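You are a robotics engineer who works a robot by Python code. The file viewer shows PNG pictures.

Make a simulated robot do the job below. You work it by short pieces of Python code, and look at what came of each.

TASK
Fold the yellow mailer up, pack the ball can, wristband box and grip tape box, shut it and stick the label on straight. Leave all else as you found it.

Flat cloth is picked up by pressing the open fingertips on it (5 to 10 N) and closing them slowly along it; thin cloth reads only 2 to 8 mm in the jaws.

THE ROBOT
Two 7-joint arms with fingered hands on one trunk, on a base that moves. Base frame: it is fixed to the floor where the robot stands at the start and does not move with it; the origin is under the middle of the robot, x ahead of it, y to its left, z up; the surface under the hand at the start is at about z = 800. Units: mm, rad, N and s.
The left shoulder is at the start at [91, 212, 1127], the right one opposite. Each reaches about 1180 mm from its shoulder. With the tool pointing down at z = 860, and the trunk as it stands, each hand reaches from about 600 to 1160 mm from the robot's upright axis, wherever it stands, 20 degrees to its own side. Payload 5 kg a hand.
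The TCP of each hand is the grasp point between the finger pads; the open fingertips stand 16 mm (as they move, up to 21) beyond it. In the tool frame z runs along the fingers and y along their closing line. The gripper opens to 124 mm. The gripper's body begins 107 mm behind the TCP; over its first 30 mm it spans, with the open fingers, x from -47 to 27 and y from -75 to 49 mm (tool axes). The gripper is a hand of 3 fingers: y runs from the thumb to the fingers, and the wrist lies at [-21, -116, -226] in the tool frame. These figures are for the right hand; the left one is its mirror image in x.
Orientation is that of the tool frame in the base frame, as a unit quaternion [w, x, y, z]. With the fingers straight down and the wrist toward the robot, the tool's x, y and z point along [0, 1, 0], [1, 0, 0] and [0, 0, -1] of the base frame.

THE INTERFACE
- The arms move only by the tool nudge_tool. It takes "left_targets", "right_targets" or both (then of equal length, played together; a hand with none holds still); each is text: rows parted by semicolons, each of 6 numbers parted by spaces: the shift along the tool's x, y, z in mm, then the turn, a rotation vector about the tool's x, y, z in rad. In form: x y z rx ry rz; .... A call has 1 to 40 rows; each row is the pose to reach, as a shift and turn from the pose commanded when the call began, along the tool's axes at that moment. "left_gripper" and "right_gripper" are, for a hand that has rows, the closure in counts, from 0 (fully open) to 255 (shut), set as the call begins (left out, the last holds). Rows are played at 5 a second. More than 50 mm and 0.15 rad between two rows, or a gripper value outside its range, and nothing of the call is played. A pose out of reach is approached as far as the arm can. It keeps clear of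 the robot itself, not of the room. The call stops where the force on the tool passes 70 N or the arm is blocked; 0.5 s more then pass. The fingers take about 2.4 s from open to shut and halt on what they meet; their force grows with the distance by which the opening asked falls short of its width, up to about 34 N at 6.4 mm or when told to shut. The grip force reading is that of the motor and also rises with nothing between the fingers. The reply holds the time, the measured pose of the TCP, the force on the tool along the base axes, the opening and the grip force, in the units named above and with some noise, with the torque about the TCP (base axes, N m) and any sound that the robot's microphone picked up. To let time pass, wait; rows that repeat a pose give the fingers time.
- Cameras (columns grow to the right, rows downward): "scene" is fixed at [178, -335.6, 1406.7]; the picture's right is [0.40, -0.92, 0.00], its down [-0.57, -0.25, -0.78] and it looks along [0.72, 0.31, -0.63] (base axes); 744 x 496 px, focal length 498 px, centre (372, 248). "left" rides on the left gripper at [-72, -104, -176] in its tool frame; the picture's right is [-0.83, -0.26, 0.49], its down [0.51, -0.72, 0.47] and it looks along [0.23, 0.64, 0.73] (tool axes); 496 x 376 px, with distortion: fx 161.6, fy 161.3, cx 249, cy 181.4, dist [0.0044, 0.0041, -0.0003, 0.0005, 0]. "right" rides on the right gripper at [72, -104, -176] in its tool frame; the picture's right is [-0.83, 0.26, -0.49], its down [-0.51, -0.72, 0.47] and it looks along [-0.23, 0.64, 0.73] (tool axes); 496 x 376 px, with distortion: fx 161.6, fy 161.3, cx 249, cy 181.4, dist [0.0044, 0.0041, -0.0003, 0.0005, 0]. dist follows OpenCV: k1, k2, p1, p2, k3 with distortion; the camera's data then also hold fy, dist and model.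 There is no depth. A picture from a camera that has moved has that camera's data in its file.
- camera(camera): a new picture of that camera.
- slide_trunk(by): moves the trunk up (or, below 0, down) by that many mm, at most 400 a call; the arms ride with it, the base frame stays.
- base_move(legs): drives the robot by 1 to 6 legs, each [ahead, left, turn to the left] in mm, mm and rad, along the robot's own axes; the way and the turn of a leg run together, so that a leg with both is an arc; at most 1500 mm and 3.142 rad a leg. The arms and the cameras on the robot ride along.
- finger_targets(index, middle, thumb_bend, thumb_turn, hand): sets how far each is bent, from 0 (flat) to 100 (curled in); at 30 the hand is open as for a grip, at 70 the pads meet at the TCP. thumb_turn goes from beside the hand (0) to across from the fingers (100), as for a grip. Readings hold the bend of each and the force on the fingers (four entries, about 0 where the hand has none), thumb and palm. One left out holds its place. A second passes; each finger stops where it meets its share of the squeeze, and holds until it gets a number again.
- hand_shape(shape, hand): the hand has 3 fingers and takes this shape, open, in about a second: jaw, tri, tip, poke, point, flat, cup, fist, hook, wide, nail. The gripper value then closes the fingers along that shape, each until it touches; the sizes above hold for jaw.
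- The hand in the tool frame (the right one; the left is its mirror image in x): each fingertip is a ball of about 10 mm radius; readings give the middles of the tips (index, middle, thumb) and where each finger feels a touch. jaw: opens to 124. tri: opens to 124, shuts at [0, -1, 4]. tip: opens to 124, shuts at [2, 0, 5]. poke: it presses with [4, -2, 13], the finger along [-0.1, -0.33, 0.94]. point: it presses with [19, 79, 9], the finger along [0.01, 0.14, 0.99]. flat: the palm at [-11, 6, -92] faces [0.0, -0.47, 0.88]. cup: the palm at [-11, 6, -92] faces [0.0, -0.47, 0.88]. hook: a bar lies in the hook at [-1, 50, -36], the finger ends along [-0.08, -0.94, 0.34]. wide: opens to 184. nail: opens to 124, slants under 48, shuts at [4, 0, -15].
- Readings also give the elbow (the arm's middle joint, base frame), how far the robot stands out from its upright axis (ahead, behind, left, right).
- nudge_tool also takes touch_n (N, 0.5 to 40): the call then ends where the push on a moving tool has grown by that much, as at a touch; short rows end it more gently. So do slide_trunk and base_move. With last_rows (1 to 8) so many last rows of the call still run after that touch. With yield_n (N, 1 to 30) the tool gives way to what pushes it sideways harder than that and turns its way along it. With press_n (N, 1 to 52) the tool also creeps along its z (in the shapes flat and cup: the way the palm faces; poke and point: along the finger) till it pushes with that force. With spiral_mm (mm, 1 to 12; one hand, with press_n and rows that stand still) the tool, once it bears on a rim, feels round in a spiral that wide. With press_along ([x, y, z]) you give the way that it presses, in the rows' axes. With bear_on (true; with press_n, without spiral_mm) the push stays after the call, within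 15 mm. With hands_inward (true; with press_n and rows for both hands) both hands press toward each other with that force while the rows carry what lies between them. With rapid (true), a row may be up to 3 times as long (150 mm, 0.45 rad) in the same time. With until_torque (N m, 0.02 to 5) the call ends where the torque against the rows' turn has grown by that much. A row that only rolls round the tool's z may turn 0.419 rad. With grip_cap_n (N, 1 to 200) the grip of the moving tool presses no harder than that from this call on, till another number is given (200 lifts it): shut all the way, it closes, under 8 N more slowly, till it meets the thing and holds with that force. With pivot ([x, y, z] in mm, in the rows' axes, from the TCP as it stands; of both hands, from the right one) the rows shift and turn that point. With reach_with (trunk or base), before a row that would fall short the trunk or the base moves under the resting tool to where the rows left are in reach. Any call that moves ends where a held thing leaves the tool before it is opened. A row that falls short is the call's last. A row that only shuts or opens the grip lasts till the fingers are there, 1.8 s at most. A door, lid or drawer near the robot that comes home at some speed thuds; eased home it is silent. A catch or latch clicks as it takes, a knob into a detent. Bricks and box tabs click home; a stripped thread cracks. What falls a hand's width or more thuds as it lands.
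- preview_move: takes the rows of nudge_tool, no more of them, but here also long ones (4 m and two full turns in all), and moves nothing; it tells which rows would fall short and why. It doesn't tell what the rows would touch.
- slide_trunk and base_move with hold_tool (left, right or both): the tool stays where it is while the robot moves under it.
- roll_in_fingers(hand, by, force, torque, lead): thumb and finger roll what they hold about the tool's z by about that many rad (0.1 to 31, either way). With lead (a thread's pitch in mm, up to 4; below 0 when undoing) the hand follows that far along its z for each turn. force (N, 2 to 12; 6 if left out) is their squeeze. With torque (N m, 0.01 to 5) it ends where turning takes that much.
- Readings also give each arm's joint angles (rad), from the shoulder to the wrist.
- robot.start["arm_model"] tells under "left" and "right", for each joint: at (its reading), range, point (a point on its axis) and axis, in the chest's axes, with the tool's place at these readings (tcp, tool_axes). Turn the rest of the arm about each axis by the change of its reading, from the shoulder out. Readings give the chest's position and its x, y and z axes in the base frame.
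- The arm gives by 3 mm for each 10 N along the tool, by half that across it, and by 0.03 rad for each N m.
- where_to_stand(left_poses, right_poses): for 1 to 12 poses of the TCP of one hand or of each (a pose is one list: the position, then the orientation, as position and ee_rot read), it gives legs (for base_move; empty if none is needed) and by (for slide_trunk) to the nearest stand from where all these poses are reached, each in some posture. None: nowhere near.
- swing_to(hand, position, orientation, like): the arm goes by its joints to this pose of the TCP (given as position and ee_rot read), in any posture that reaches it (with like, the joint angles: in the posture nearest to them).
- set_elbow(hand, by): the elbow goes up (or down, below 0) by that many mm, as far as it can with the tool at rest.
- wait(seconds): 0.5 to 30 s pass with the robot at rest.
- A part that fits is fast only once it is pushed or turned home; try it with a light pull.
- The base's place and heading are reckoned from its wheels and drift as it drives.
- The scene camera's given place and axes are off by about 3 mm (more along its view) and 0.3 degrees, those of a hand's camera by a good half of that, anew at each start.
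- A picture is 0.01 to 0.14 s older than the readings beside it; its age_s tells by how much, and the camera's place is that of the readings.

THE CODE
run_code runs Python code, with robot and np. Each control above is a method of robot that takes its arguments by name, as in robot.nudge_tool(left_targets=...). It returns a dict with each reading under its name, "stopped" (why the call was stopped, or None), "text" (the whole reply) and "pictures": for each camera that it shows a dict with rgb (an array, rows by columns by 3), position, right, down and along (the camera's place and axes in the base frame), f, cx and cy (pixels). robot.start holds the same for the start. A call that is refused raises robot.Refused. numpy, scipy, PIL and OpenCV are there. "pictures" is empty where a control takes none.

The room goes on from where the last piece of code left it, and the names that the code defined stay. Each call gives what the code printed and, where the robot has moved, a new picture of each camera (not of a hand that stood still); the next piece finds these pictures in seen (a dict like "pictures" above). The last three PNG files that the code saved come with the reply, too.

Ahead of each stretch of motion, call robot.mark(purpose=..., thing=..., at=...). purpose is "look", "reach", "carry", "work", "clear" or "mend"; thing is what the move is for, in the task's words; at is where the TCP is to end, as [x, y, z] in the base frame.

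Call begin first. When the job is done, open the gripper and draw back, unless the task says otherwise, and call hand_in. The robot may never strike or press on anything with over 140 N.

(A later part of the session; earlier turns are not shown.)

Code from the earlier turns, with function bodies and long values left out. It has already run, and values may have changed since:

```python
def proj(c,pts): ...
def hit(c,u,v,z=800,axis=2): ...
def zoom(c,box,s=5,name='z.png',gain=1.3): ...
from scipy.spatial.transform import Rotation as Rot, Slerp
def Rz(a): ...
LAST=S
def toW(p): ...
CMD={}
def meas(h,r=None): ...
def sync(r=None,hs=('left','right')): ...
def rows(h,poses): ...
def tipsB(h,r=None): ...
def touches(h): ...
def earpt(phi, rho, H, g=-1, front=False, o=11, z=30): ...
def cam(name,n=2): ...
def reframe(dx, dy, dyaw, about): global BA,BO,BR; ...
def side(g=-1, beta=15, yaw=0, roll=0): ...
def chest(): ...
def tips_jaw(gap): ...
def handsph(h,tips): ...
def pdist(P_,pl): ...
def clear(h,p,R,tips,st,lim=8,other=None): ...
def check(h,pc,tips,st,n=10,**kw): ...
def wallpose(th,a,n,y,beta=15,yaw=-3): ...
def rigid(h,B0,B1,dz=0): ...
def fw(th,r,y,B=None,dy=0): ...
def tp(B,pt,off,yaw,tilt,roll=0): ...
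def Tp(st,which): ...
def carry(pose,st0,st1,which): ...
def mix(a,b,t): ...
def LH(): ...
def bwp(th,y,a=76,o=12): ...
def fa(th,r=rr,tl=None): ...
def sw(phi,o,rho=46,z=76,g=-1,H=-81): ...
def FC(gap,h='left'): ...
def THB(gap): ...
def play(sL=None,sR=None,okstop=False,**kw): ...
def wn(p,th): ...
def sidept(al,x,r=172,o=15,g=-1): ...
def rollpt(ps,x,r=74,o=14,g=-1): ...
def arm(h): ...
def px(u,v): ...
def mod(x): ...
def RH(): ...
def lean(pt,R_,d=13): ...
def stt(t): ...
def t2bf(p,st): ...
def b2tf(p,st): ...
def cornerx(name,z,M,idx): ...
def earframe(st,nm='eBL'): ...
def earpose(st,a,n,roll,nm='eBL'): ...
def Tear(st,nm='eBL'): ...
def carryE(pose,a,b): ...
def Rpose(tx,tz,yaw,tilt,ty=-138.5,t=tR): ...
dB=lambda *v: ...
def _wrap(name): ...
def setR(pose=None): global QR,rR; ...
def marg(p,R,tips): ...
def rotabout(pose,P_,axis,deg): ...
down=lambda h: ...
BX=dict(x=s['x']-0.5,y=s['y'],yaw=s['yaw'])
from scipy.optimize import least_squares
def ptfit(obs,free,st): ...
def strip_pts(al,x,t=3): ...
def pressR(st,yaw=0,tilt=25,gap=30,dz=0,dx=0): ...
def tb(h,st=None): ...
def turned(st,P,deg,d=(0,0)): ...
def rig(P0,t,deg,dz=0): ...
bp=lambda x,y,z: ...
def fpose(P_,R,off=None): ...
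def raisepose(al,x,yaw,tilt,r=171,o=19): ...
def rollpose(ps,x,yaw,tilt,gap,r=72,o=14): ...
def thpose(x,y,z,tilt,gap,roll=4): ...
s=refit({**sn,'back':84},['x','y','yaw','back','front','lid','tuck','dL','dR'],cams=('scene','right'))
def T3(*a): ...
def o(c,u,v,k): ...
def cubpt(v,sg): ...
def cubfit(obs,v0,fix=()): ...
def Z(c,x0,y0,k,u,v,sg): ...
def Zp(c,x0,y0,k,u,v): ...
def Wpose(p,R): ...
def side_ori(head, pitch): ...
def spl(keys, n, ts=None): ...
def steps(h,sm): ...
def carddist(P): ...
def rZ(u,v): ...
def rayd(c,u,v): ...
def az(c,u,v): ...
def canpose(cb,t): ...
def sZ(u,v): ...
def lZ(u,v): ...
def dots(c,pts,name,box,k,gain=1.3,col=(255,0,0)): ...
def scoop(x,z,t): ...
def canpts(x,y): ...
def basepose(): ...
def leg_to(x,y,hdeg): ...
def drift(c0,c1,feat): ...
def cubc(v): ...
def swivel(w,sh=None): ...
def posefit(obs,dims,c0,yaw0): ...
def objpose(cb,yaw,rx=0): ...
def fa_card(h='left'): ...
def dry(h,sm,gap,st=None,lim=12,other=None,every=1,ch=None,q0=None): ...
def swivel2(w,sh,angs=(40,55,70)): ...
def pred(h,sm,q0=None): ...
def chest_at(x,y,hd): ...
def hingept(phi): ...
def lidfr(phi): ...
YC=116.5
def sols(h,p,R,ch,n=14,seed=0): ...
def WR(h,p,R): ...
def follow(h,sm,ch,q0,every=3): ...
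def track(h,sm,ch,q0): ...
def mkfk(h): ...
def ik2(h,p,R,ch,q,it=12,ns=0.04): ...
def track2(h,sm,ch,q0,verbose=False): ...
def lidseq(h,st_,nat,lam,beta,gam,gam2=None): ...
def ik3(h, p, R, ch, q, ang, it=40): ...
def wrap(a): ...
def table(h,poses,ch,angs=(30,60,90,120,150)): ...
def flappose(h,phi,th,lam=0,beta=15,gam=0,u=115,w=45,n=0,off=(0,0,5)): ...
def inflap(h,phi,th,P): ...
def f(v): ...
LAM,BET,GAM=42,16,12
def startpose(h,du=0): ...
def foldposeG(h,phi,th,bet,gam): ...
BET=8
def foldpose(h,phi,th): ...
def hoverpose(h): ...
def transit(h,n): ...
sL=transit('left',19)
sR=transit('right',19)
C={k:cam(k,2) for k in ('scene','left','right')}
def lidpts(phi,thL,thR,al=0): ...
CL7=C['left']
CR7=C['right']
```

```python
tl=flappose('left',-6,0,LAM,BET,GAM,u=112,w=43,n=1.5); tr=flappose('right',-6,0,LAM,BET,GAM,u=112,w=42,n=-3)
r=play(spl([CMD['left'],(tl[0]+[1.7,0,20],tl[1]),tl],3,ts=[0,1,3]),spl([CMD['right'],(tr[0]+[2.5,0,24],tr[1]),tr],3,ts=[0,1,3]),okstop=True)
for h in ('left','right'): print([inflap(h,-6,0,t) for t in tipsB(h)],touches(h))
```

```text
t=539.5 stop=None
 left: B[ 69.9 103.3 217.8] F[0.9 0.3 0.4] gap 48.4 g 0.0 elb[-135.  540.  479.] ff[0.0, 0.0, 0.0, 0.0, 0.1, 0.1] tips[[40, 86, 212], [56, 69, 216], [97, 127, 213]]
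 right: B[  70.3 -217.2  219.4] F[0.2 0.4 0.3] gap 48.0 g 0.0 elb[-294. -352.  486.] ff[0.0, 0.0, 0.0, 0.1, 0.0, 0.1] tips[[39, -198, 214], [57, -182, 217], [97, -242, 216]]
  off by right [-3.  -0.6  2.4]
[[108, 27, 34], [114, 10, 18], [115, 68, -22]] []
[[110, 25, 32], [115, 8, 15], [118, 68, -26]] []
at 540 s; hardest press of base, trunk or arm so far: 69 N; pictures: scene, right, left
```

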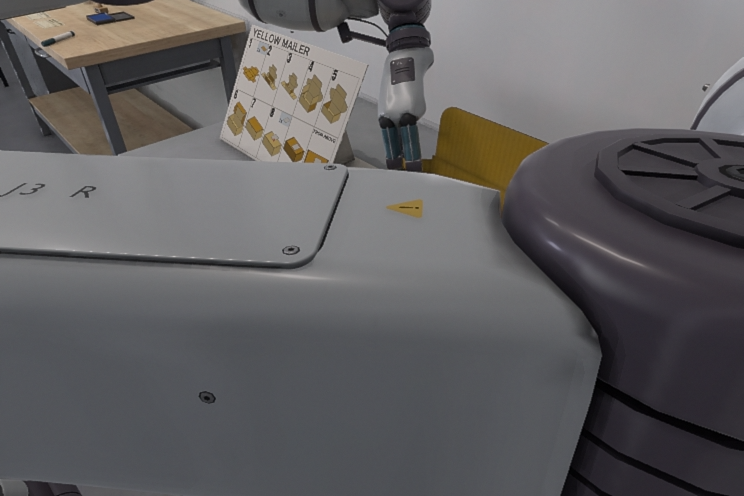

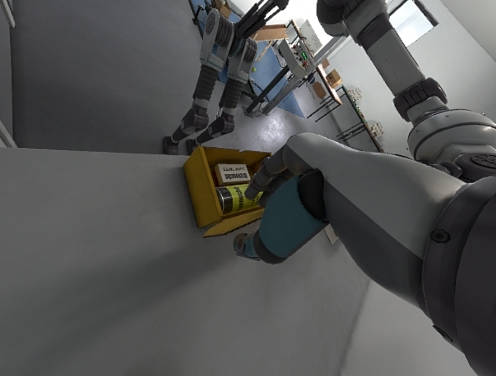

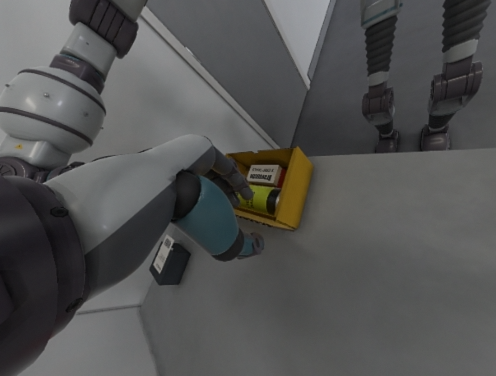

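```python
def foldpose(h,phi,th,u=110): return flappose(h,phi,th,LAM*max(0,1-th/50),BET,GAM+(2-GAM)*min(1,th/90),u=u,w=43+2*min(1,th/50),n=0)
robot.mark(purpose='work',thing='yellow mailer, dust flaps',at=toW(foldpose('right',-4,98)[0]).tolist())
ths=[1,7,16,26,35,42,46]
r=play([foldpose('left',-6,t) for t in ths],[foldpose('right',-6,t) for t in ths],okstop=True,left_gripper=255,right_gripper=255,grip_cap_n=18)
for h in ('left','right'): print([inflap(h,-6,46,t) for t in tipsB(h)],[None if t is None else inflap(h,-6,46,np.array(t)) for t in touches(h)])
```

```text
t=541.5 stop=None
 left: B[ 39.4  90.7 218.9] F[ 0.7 -0.  -0.9] gap 17.6 g 14.5 elb[-131.  533.  505.] ff[0.0, 2.9, 0.1, 0.0, 3.4, 0.0] tips[[31, 93, 216], [40, 67, 215], [51, 105, 217]]
 right: B[  35.7 -205.2  219.2] F[-0.7  0.2  0. ] gap 15.6 g 18.3 elb[-323. -375.  498.] ff[2.2, 4.5, 0.0, 0.1, 6.3, 0.0] tips[[30, -210, 218], [38, -183, 216], [48, -220, 218]]
   left_touch [None, [20.2, 12.5, 5.0], [-5.0, -11.8, 1.6]]
   right_touch [[4.1, -7.1, 2.0], [-19.3, 7.9, 5.7], [5.2, -11.2, 0.9]]
[[111, 54, 6], [111, 29, 18], [115, 48, -17]] [None, [112, 25, 12], [114, 53, -10]]
[[113, 55, 2], [112, 30, 16], [115, 49, -18]] [[113, 52, -5], [111, 27, 8], [114, 53, -9]]
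at 542 s; hardest press of base, trunk or arm so far: 69 N; pictures: scene, right, left
```

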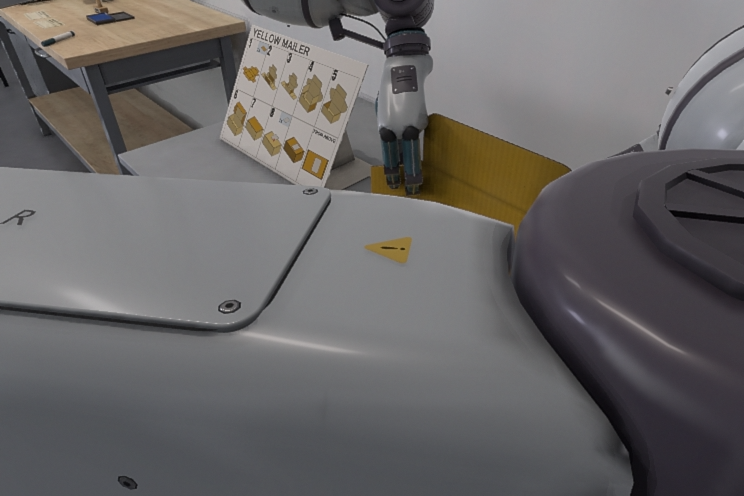

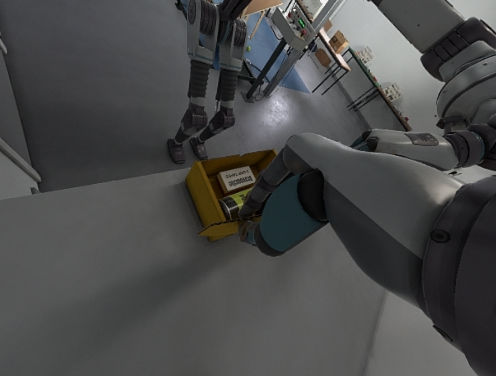

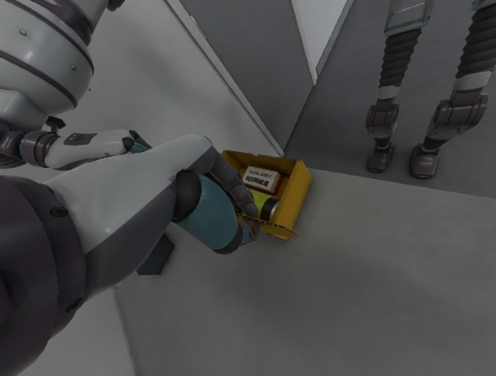

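```python
C={k:cam(k,2) for k in ('scene','left','right')}
dots(C['left'],lidpts(5.6,13,13),'z1.png',(180,130,330,270),8,gain=1.7); dots(C['right'],lidpts(5.6,13,13),'z2.png',(165,130,315,270),8,gain=1.7)
dots(C['scene'],lidpts(5.6,13,13),'z3.png',(350,80,620,260),5,gain=1.4)
```

```text
at 542 s; hardest press of base, trunk or arm so far: 69 N; pictures: z1.png, z2.png, z3.png
```

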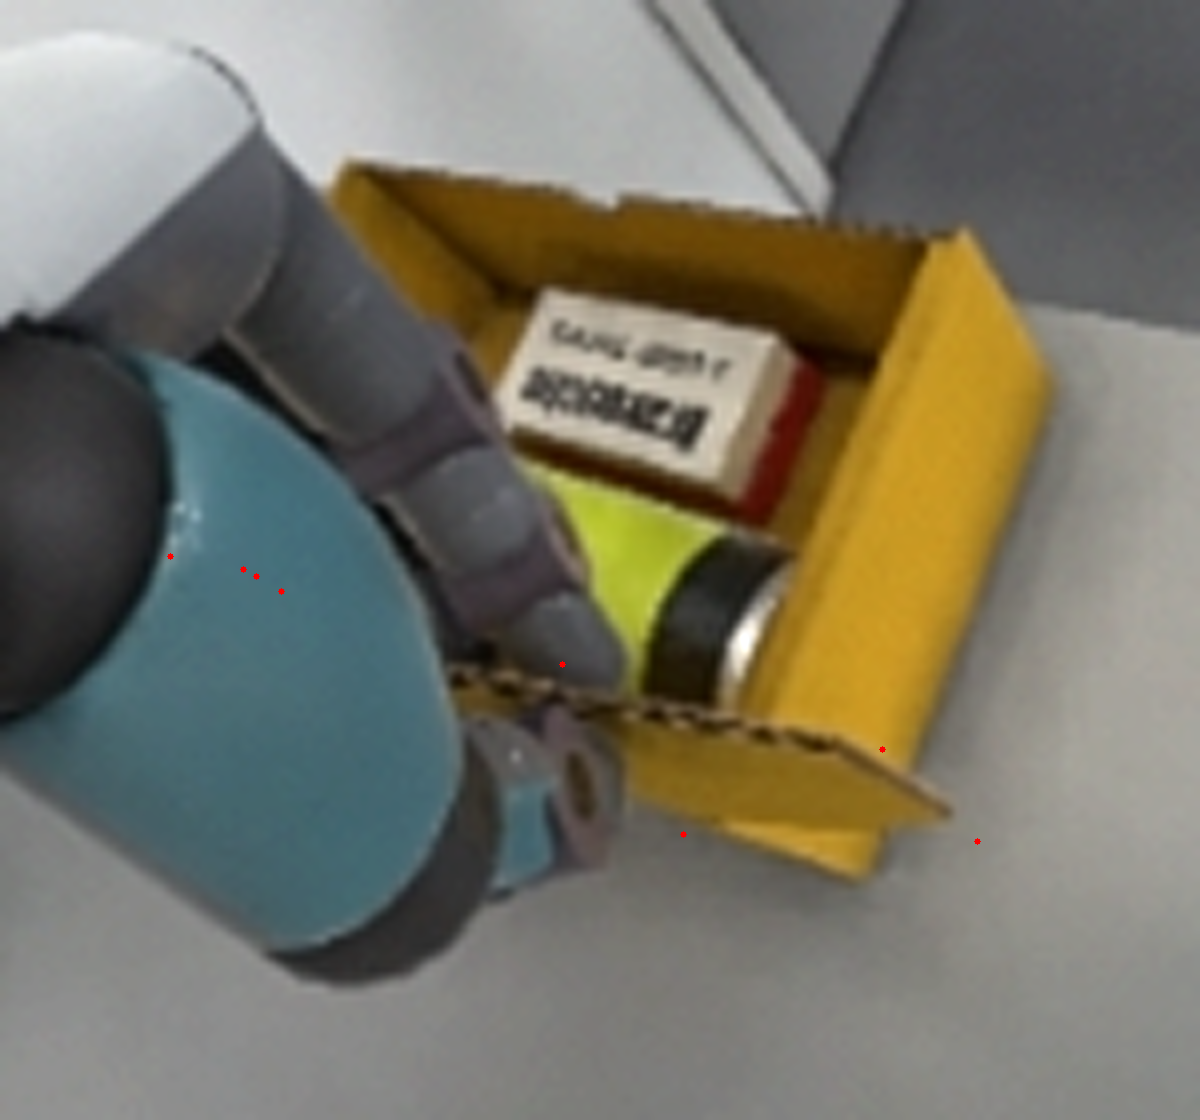

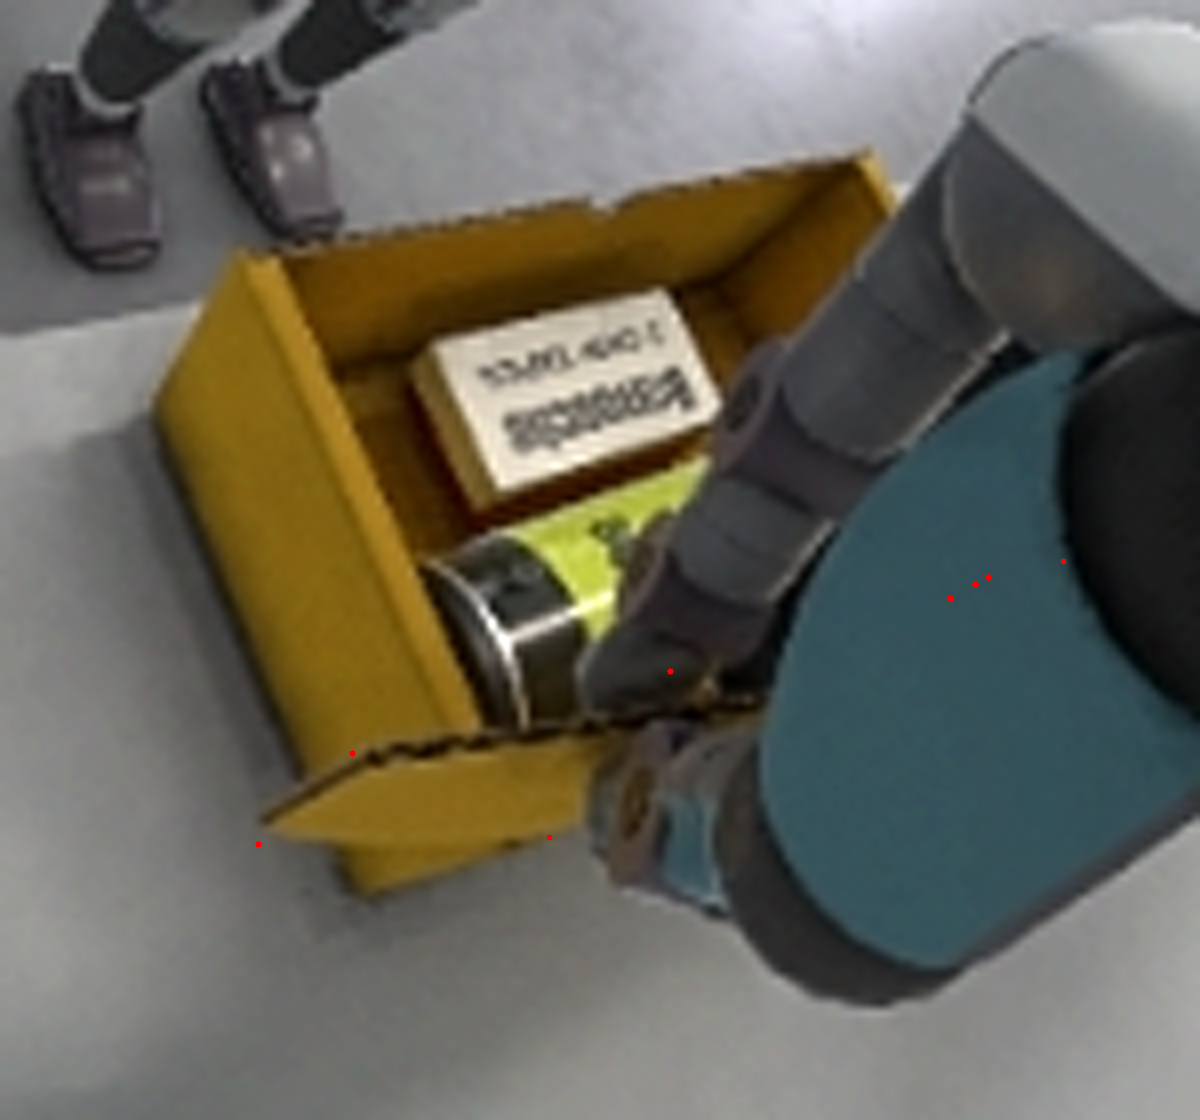

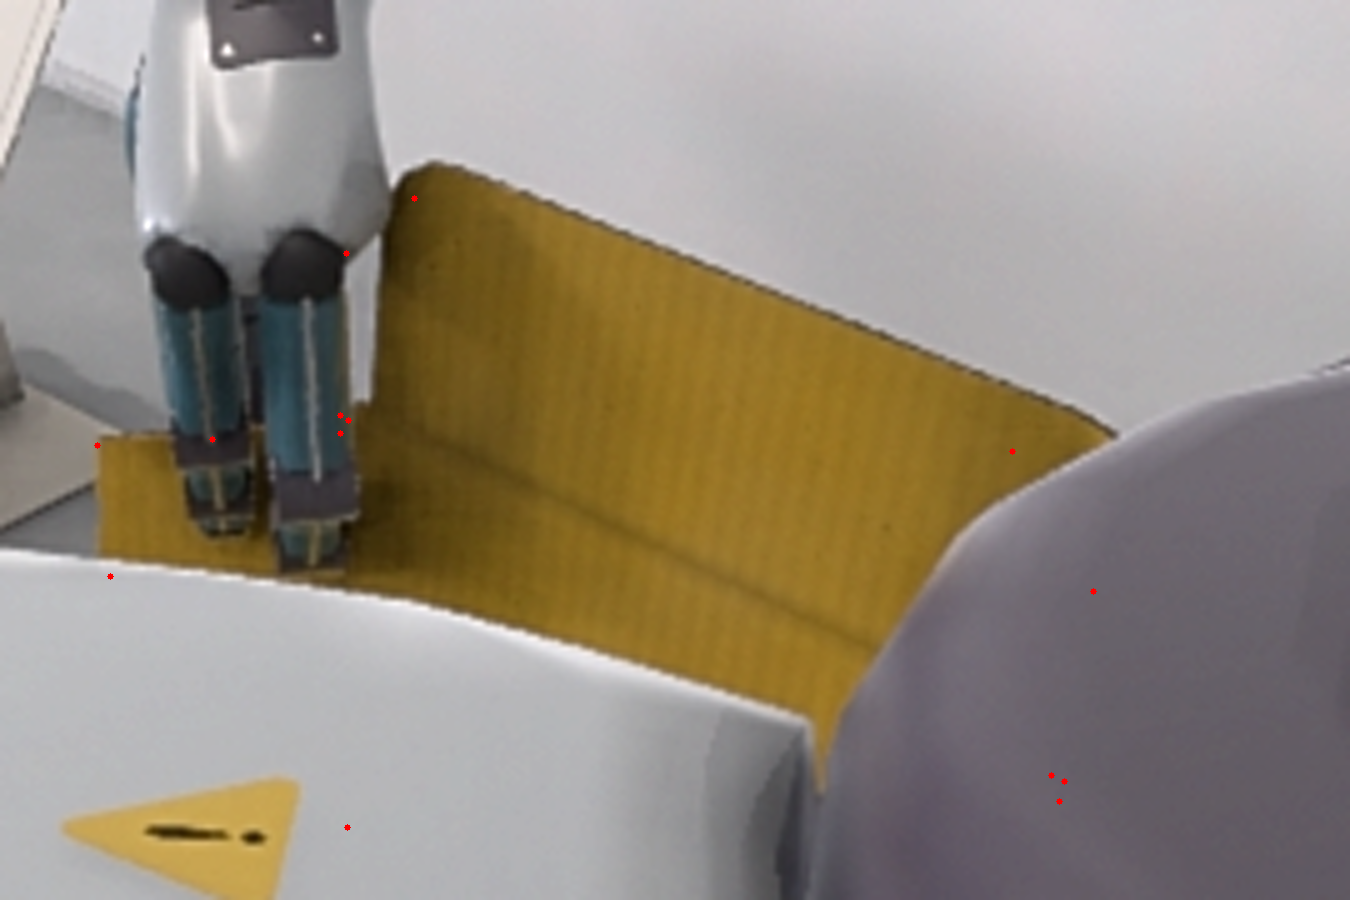

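```python
def lidpt(v,kind,*a):
    # v: dict x,y,yaw,phi,thL,thR,al,hx
    H,eu,en=lidfr(v['phi']); H=H+[v.get('hx',0),0,0]
    if kind=='box': P_=np.array(a,float)
    elif kind=='lid': P_=H+eu*a[0]+np.array([0,a[1],0])
    elif kind=='tuck':
        al=np.radians(v['al']); P_=H+eu*159+(eu*np.cos(al)+en*np.sin(al))*a[0]+np.array([0,a[1],0])
    else:
        sg=1 if kind=='L' else -1; t=np.radians(v['th'+kind]); ey=np.array([0,sg,0.]); P_=H+ey*YC+eu*a[0]+(ey*np.cos(t)+en*np.sin(t))*a[1]
    return np.array([v['x'],v['y'],0])+Rz(np.radians(v['yaw']))@P_
def lidfit(obs,v,free):
    def f(z):
        vv=dict(v); vv.update(zip(free,z))
        return np.concatenate([np.array(proj(c,lidpt(vv,*a))).ravel()-[u,w_] for c,u,w_,a in obs])
    r=least_squares(f,[v.get(k,0) for k in free],loss='soft_l1'); vv=dict(v); vv.update({k:round(float(x),1) for k,x in zip(free,r.x)})
    return vv,np.round(r.fun,1)
V=dict(x=s['x'],y=s['y'],yaw=s['yaw'],phi=2,thL=20,thR=20,al=0,hx=0)
cl,cr,cs=C['left'],C['right'],C['scene']
ob=[Z(cl,180,130,8,830,742,('L',121,89)),Z(cl,180,130,8,953,814,('L',70,89)),Z(cl,180,130,8,965,229,('box',-79,129,102)),Z(cl,180,130,8,350,160,('box',-79,-129,102)),Z(cl,180,130,8,1055,385,('box',-79,129,0)),Z(cl,180,130,8,862,880,('box',81,129,0)),
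Z(cr,165,130,8,360,762,('R',121,89)),Z(cr,165,130,8,260,825,('R',70,89)),Z(cr,165,130,8,243,250,('box',-79,-129,102)),Z(cr,165,130,8,868,150,('box',-79,129,102)),Z(cr,165,130,8,153,412,('box',-79,-129,0)),Z(cr,165,130,8,365,895,('box',81,-129,0)),
Z(cs,350,80,5,358,402,('lid',159,118)),Z(cs,350,80,5,100,437,('L',121,89))]
V,e=lidfit(ob,V,['x','y','yaw','phi','thL','thR','hx']); print(V,e)
for h in ('left','right'): print([inflap(h,V['phi'],V['th'+h[0].upper()],t) for t in tipsB(h)])
```

```text
{'x': -31.1, 'y': -60.2, 'yaw': 0.5, 'phi': 0.8, 'thL': 15.0, 'thR': 19.3, 'al': 0, 'hx': -1.2} [ 2.7  0.2  1.1 -0.1  0.5  0.7 -0.3 -0.3  1.   1.2  2.5 -1.3  0.2 -0.2
 -0.5  0.2 -0.6  1.1 -0.1  0.7 -0.6  0.5 -2.5 -0.3  1.1  0.5  1.5  0.9]
[[116, 39, 18], [114, 12, 16], [117, 46, -4]]
[[117, 44, 13], [115, 15, 14], [117, 46, -8]]
at 542 s; hardest press of base, trunk or arm so far: 69 N; pictures: none, as the robot has not moved
```

```python
s.update(x=-30,y=-58,yaw=0); BX.update(x=s['x'],y=s['y'],yaw=s['yaw']); bx=Rz(np.radians(s['yaw']))
def fork(h,phi,th,w=48,lam=32,n=4,u=110,bet=10,gam=None): return flappose(h,phi,th,lam,bet,(GAM+(2-GAM)*min(1,(th+30)/100)) if gam is None else gam,u=u,w=w,n=n)
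for h in ('left','right'): print(np.round(CMD[h][0]),np.round(fork(h,1,18,w=34,u=112)[0]),Rot.from_matrix(CMD[h][1].T@fork(h,1,18,w=34)[1]).magnitude())
seq=[(1,19,35,112),(0,23,40,111),(-1,29,45,110),(-2,36,48,110),(-3,44,48,110),(-3,52,48,110),(-3,60,48,110)]
rest=[(-3,t,48,110) for t in (68,76,84,92,100)]+[(f,98,48,112) for f in np.linspace(3,56,10)]
for h in ('left','right'):
    print(robot.preview_move(**{h+'_targets':rows(h,[fork(h,f,t,w,u=u) for f,t,w,u in seq+rest])})['text'].split('\n')[0][:160])
sL=[CMD['left']]+[fork('left',f,t,w,u=u) for f,t,w,u in seq]; sR=[CMD['right']]+[fork('right',f,t,w,u=u) for f,t,w,u in seq]
print(steps('left',sL),steps('right',sR))
```

```text
[ 41.  91. 219.] [ 41.  90. 218.] 0.16308164351925805
[  38. -205.  219.] [  41. -206.  218.] 0.1622268719977207
every row is in reach
right hand would fall short: row 18, 19, 20, 21, 22 (row 18: joint 3, 7 at its end (1 is at the shoulder); short by 7.0 mm and 0.052 rad; another posture of the
(np.float64(6.8), 0.165) (np.float64(6.8), 0.163)
at 542 s; hardest press of base, trunk or arm so far: 69 N; pictures: scene, right, left
```

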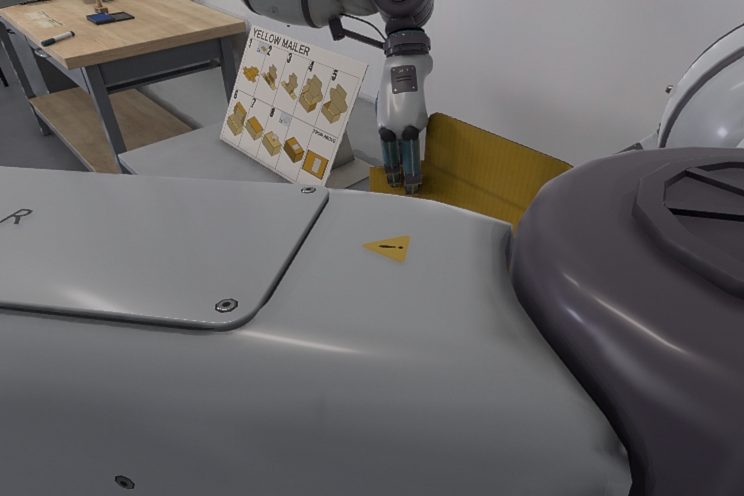

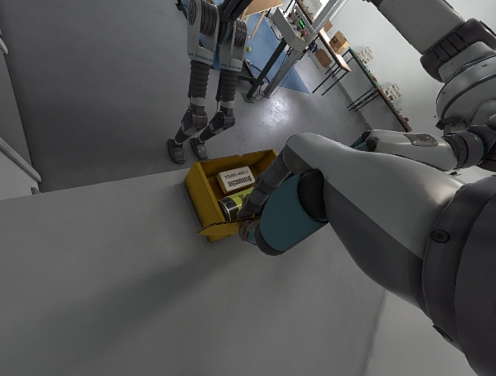

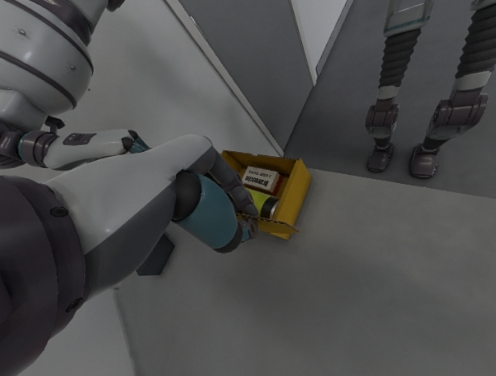

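```python
def blend(h,sm,k):
    dR=Rot.from_matrix(CMD[h][1]@sm[0][1].T).as_rotvec(); out=[]
    for i,(p,R) in enumerate(sm):
        a=max(0,1-(i+1)/k); out.append((p,Rot.from_rotvec(dR*a).as_matrix()@R))
    return out
sL=blend('left',[fork('left',f,t,w,u=u) for f,t,w,u in seq],4); sR=blend('right',[fork('right',f,t,w,u=u) for f,t,w,u in seq],4)
print(steps('left',sL),steps('right',sR))
r=play(sL,sR,okstop=True,left_gripper=235,right_gripper=224,grip_cap_n=200)
for h in ('left','right'): print([inflap(h,-3,60,t) for t in tipsB(h)],[None if t is None else inflap(h,-3,60,np.array(t)) for t in touches(h)])
C={k:cam(k,2) for k in ('scene','left','right')}
dots(C['left'],lidpts(-3,60,60),'z1.png',(160,120,340,290),7,gain=1.7); dots(C['right'],lidpts(-3,60,60),'z2.png',(155,120,335,290),7,gain=1.7)
```

```text
(np.float64(6.8), 0.14) (np.float64(6.8), 0.14)
t=544.1 stop=None
 left: B[ 17.3  79.3 218.8] F[ 0.8 -1.4  0.3] gap 14.9 g 0.1 elb[-162.  590.  588.] ff[0.9, 5.3, 0.0, 0.1, 5.1, 0.0] tips[[10, 79, 216], [33, 63, 218], [17, 98, 216]]
 right: B[  19.3 -194.4  220.1] F[0.  1.4 0.2] gap 14.5 g 5.3 elb[-419. -428.  489.] ff[1.0, 5.1, 0.0, 0.0, 5.0, 0.1] tips[[12, -194, 217], [36, -175, 218], [20, -213, 218]]
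   left_touch [[-2.5, -4.8, 1.5], [19.0, 11.5, 4.5], [-4.8, -11.3, 1.6]]
   right_touch [[1.7, -7.2, 2.9], [-21.1, 13.2, 5.5], [4.4, -12.5, 2.0]]
  off by left [-3.4  0.1  0.7]
[[113, 58, 10], [115, 30, 13], [112, 61, -10]] [[114, 56, 3], [115, 29, 6], [112, 62, -1]]
[[114, 56, 10], [116, 26, 14], [115, 58, -11]] [[114, 54, 1], [116, 25, 6], [114, 60, -3]]
at 545 s; hardest press of base, trunk or arm so far: 69 N; pictures: scene, right, left, z1.png, z2.png
```

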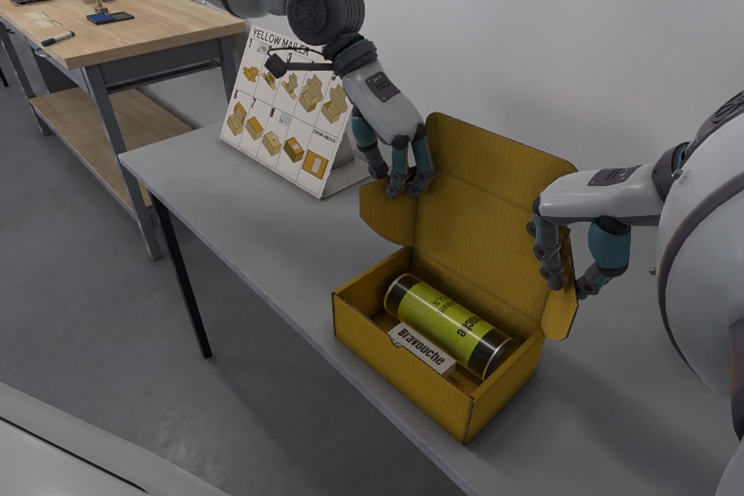

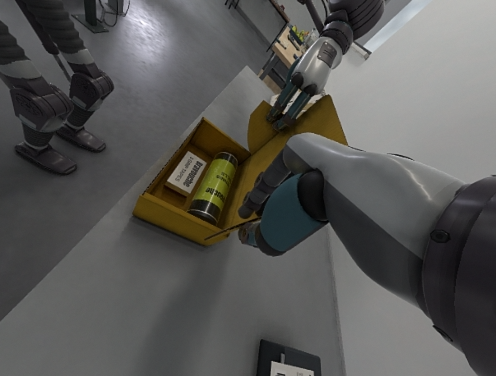

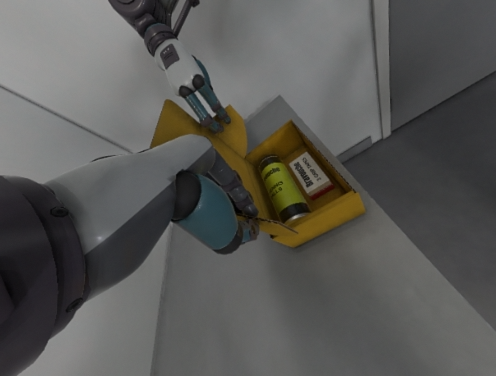

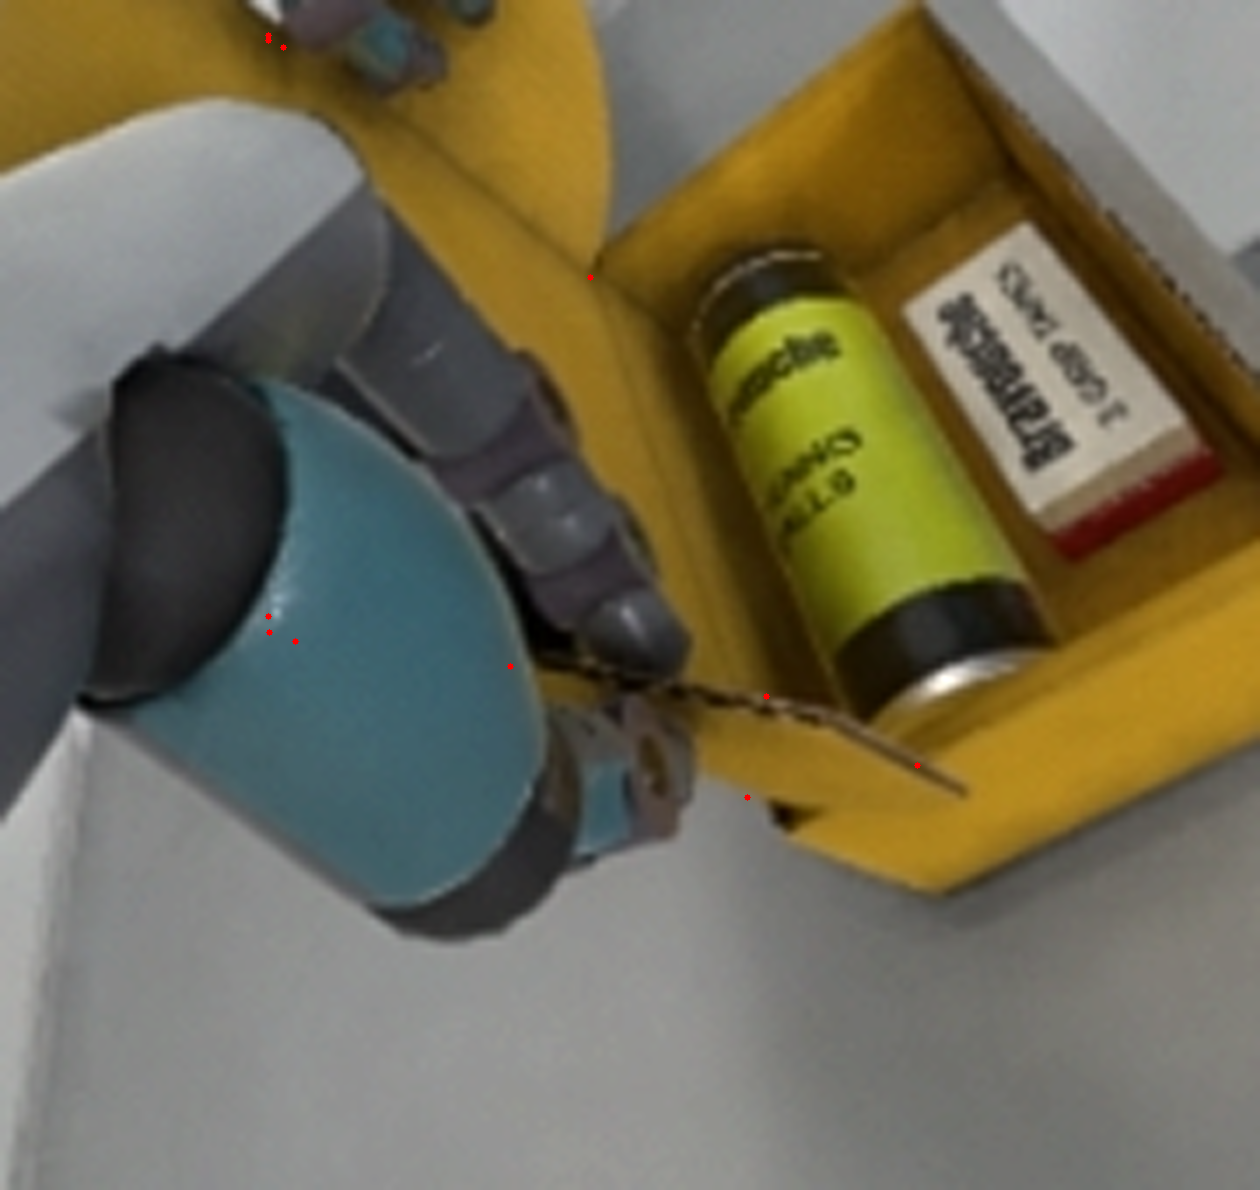

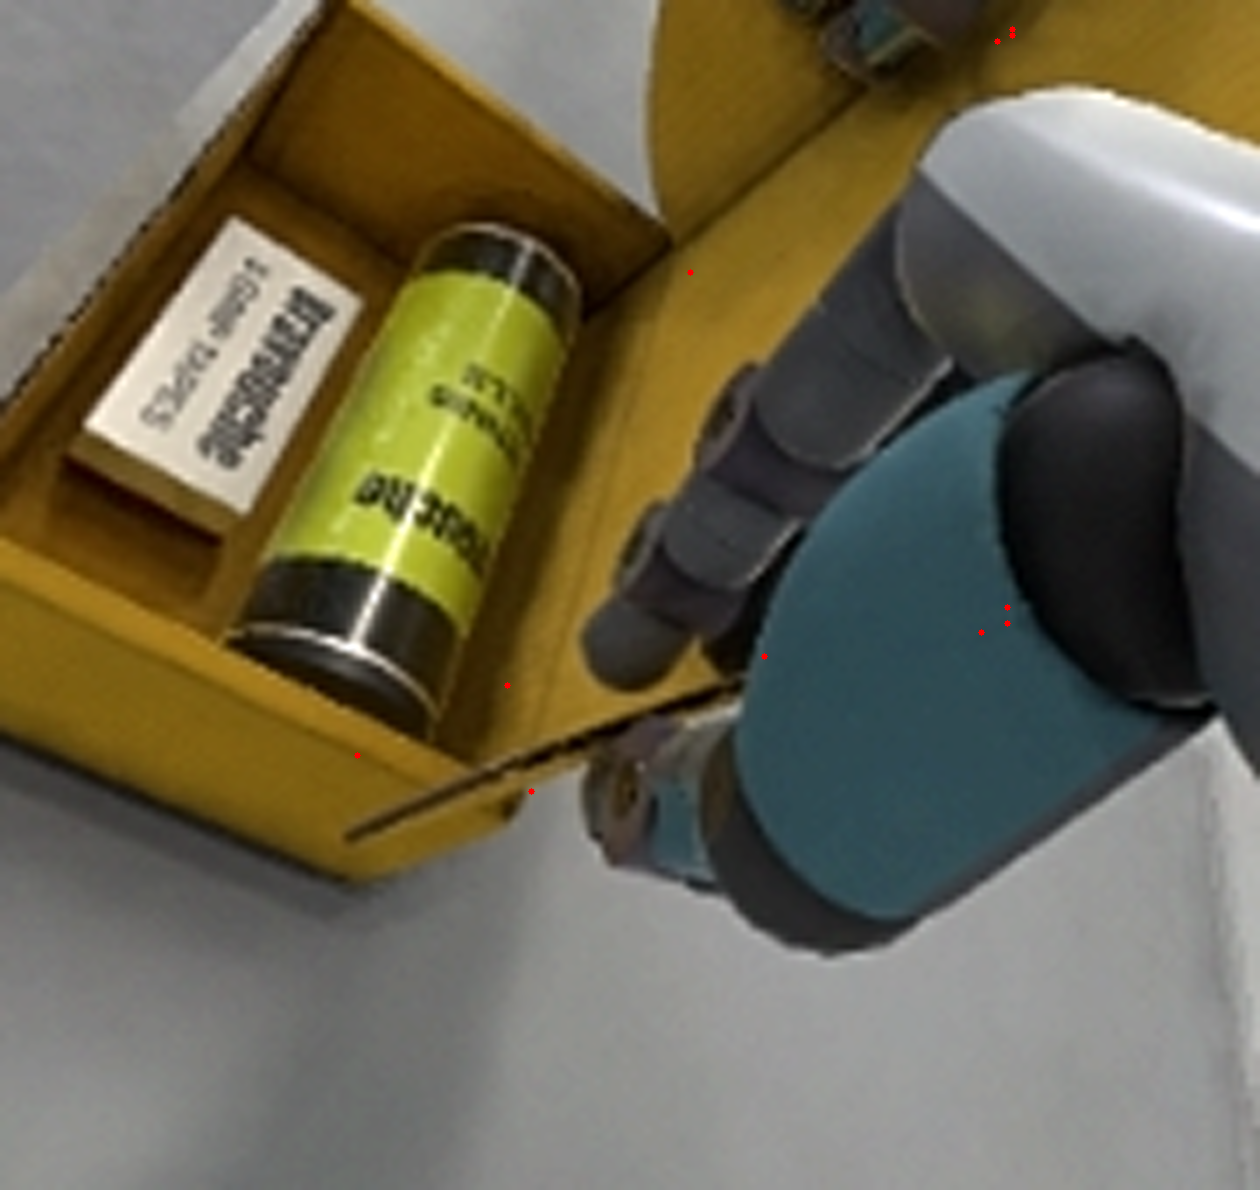

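```python
dots(C['scene'],lidpts(-3,60,60),'z3.png',(320,100,600,460),4,gain=1.4)
```

```text
at 545 s; hardest press of base, trunk or arm so far: 69 N; pictures: z3.png
```

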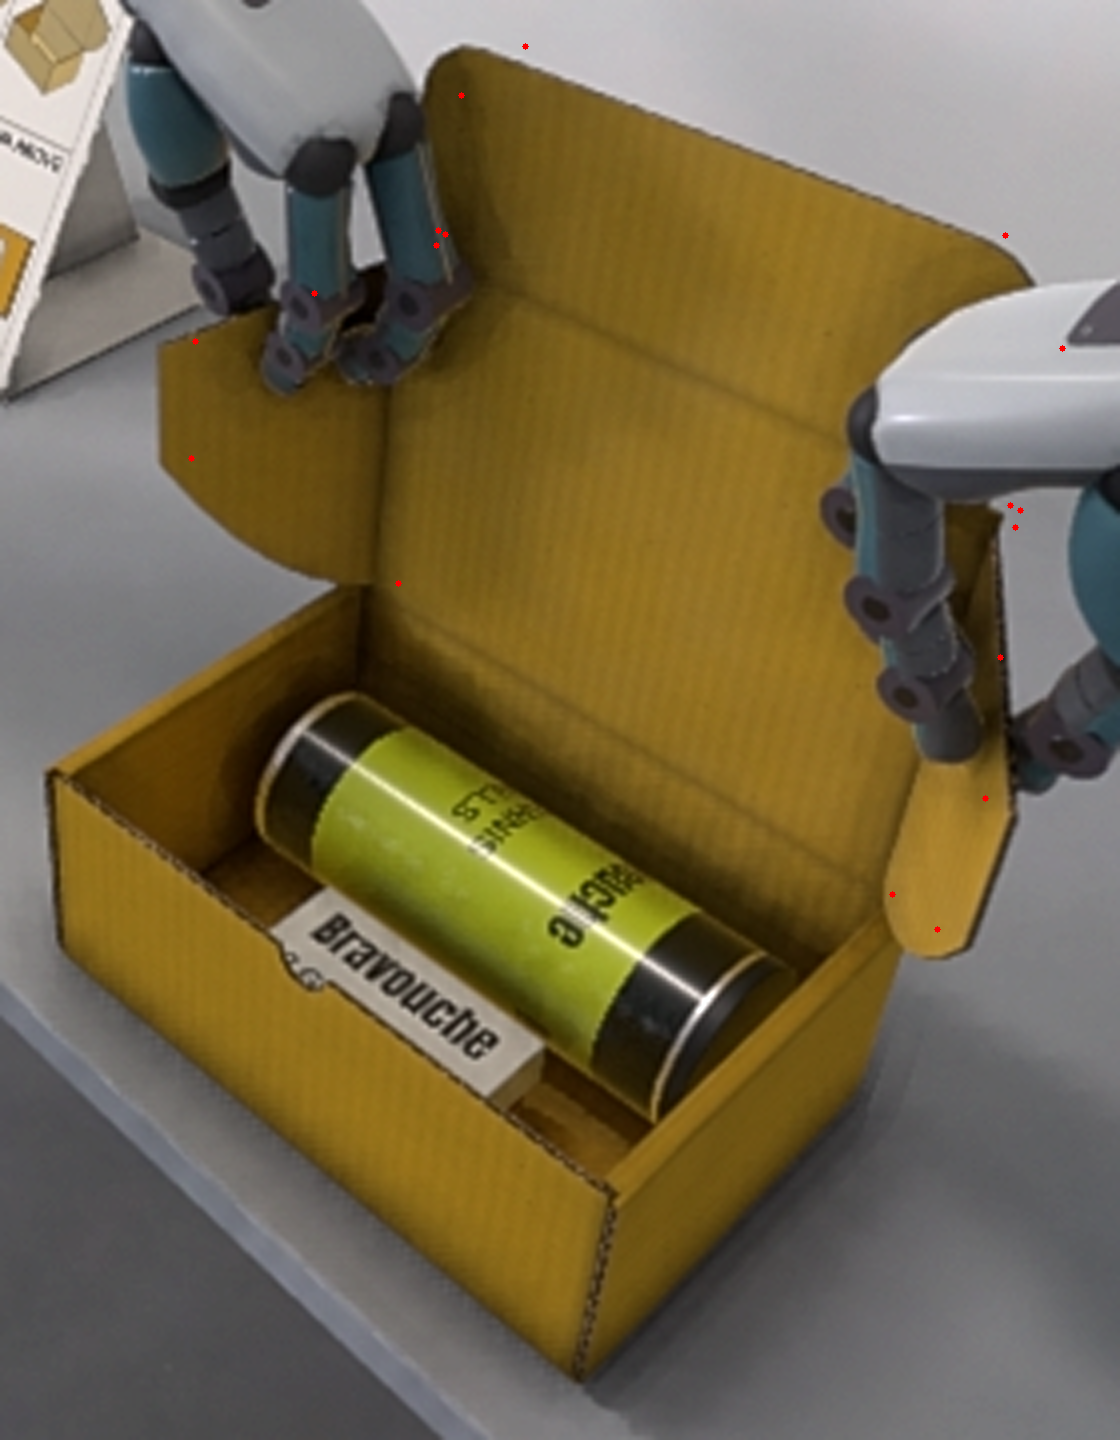

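```python
cl,cr,cs=C['left'],C['right'],C['scene']
def SZ(u,v,a): return Z(cs,320,100,4,u,v,a)
ob=[Z(cl,160,120,7,830,716,('L',121,89)),Z(cl,160,120,7,968,796,('L',70,89)),Z(cl,160,120,7,940,896,('box',81,129,0)),
Z(cr,155,120,7,510,765,('R',121,89)),Z(cr,155,120,7,343,838,('R',70,89)),Z(cr,155,120,7,355,884,('box',81,-129,0)),
SZ(159,345,('L',121,89)),SZ(160,462,('L',70,89)),SZ(1015,815,('R',121,89)),SZ(970,950,('R',70,89)),SZ(1002,513,('lid',159,-118)),
SZ(46,773,('box',-79,129,102)),SZ(617,1203,('box',-79,-129,102)),SZ(581,1381,('box',-80,-129,0)),SZ(60,945,('box',-80,129,0))]
V,e=lidfit(ob,V,['x','y','yaw','phi','thL','thR','hx']); print(V,e)
def inflapV(h,V,P):
    k=h[0].upper(); o=lidpt(V,k,0,0); eu=lidpt(V,k,1,0)-o; ew=lidpt(V,k,0,1)-o; ni=np.cross(ew,eu)*(-1 if h=='left' else 1); d=np.array(P)-o
    return np.round([d@eu,d@ew,d@ni]).astype(int).tolist()
for h in ('left','right'): print([inflapV(h,V,t) for t in tipsB(h)],[inflapV(h,V,t) for t in touches(h)])
```

```text
{'x': -30.9, 'y': -57.0, 'yaw': 1.5, 'phi': -1.6, 'thL': 54.5, 'thR': 51.1, 'al': 0, 'hx': -4.9} [ 0.7  0.8  1.  -0.6  2.1 -0.3 -1.3 -1.7  1.6 -2.9 -0.7 -0.9  0.7 -0.
  0.4 -0.2  2.   0.2  1.4 -1.2  0.3  0.8  1.7 -2.5  0.2 -1.4 -0.9  0.9
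  1.1  1.3]
[[114, 45, 10], [116, 17, 11], [114, 50, -10]] [[115, 44, 3], [116, 17, 4], [114, 50, 0]]
[[115, 51, 13], [117, 21, 12], [116, 57, -7]] [[115, 51, 4], [117, 21, 4], [115, 57, 1]]
at 545 s; hardest press of base, trunk or arm so far: 69 N; pictures: none, as the robot has not moved
```

```python
s.update(x=-31,y=-57,yaw=1.3); BX.update(x=s['x'],y=s['y'],yaw=s['yaw']); bx=Rz(np.radians(s['yaw']))
def hingept(phi): return np.array([84.5-2.5*np.clip((phi+2)/30,0,1),0,101.])
sync(LAST)
def relpose(h,phi,th):
    # hand pose in the flap's frame
    sg=1 if h=='left' else -1; H,eu,en=lidfr(phi); ey=np.array([0,sg,0.]); t=np.radians(th)
    ew=ey*np.cos(t)+en*np.sin(t); ni=-ey*np.sin(t)+en*np.cos(t)
    return bp(*(H+ey*YC)),bx@np.column_stack([eu,ew,ni])
REL={}
for h in ('left','right'):
    o,F=relpose(h,-1.6,V['th'+h[0].upper()]); p,R=CMD[h]; REL[h]=(F.T@(p-o),F.T@R); print(h,np.round(REL[h][0],1),np.round(REL[h][1],2))
def carried(h,phi,th,dw=0,du=0,dl=0,dg=0):
    o,F=relpose(h,phi,th); pr,Rr=REL[h]; sg=1 if h=='left' else -1
    Q=Rot.from_rotvec(F[:,0]*np.radians(dl)*sg).as_matrix()@Rot.from_rotvec(-F[:,1]*np.radians(dg)*sg).as_matrix()
    return o+F@(pr+[du,dw,0]),Q@F@Rr
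print(np.round(carried('right',-1.6,51.1,dg=10)[1],2),np.round(CMD['right'][1],2))
print(LAST['right_joint angles'])
for dg in (-20,-10,0,10,20):
    sm=[carried('right',-2,t,dw=8*np.clip((t-70)/30,0,1),dl=2,dg=dg*(t-51)/49) for t in np.linspace(51,100,8)[1:]]+[carried('right',f,98,dw=8,dl=2,dg=dg) for f in np.arange(4,57,4)]
    print(dg,np.round(WR('right',*sm[-1])),robot.preview_move(right_targets=rows('right',sm))['text'].split('\n')[0][:120])
```

```text
left [116.8  40.5   5.9] [[ 0.15  0.05 -0.99]
 [-0.79 -0.59 -0.15]
 [-0.59  0.81 -0.05]]
right [118.   45.4   8.4] [[-0.15  0.05 -0.99]
 [ 0.73 -0.67 -0.14]
 [ 0.66  0.74 -0.07]]
[[-0.97  0.03  0.24]
 [ 0.01  1.   -0.09]
 [-0.24 -0.09 -0.97]] [[-0.99  0.03  0.13]
 [ 0.04  1.    0.04]
 [-0.13  0.04 -0.99]]
[2.086, 1.26, -1.775, 1.587, -0.883, 1.161, 1.712]
-20 [-286. -300.  125.] every row is in reach
-10 [-303. -268.  143.] every row is in reach
0 [-315. -231.  158.] every row is in reach
10 [-322. -192.  171.] every row is in reach
20 [-322. -152.  179.] every row is in reach
at 545 s; hardest press of base, trunk or arm so far: 69 N; pictures: scene
```

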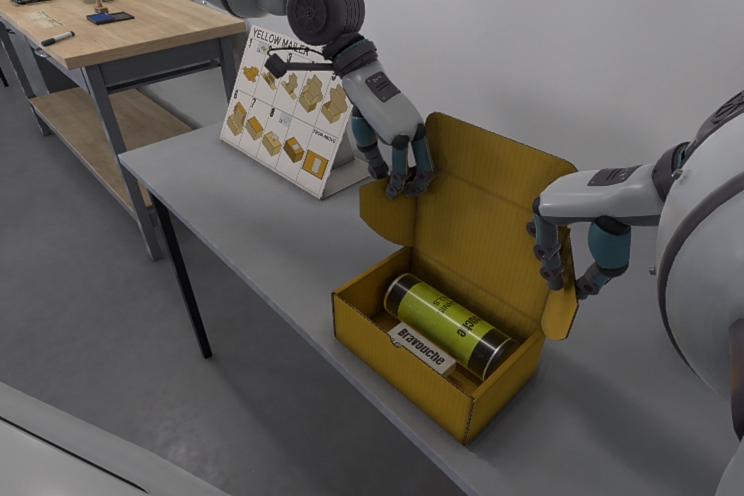

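```python
fs=np.linspace(0,1,8)[1:]
sL=[carried('left',-1.6,54.5+(101-54.5)*f,dw=11*np.clip((f-0.35)/0.65,0,1),du=-2*f,dl=2*f) for f in fs]
sR=[carried('right',-1.6,51.1+(101-51.1)*f,dw=7*np.clip((f-0.35)/0.65,0,1),du=-3*f,dl=1*f) for f in fs]
print(steps('left',sL),steps('right',sR))
r=play(sL,sR,okstop=True)
C={k:cam(k,2) for k in ('scene','left','right')}
dots(C['left'],lidpts(-1.6,101,101),'z1.png',(150,70,360,300),6,gain=1.7); dots(C['right'],lidpts(-1.6,101,101),'z2.png',(135,70,345,300),6,gain=1.7)
dots(C['scene'],lidpts(-1.6,101,101),'z3.png',(320,100,600,460),4,gain=1.4)
```

```text
(np.float64(6.1), 0.121) (np.float64(6.5), 0.127)
t=550.2 stop=None
 left: B[  6.2  46.2 217.5] F[-0.9  1.7  0. ] gap 14.8 g 0.0 elb[-152.  514.  628.] ff[1.6, 10.9, 0.0, 0.1, 5.5, 0.0] tips[[2, 41, 215], [28, 48, 216], [-5, 58, 215]]
 right: B[  10.1 -155.5  217.8] F[ 1.2 -0.5  1.5] gap 13.0 g 0.7 elb[-435. -319.  175.] ff[0.1, 4.4, 0.1, 0.1, 2.9, 0.0] tips[[10, -147, 213], [34, -157, 214], [-8, -172, 214]]
   left_touch [[-2.7, -5.8, 2.5], [22.4, 61.3, -36.9], [-3.6, -10.6, 1.2]]
   right_touch [None, [-21.1, 11.9, 5.2], [3.8, -19.2, 3.4]]
at 550 s; hardest press of base, trunk or arm so far: 69 N; pictures: scene, right, left, z1.png, z2.png, z3.png
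```

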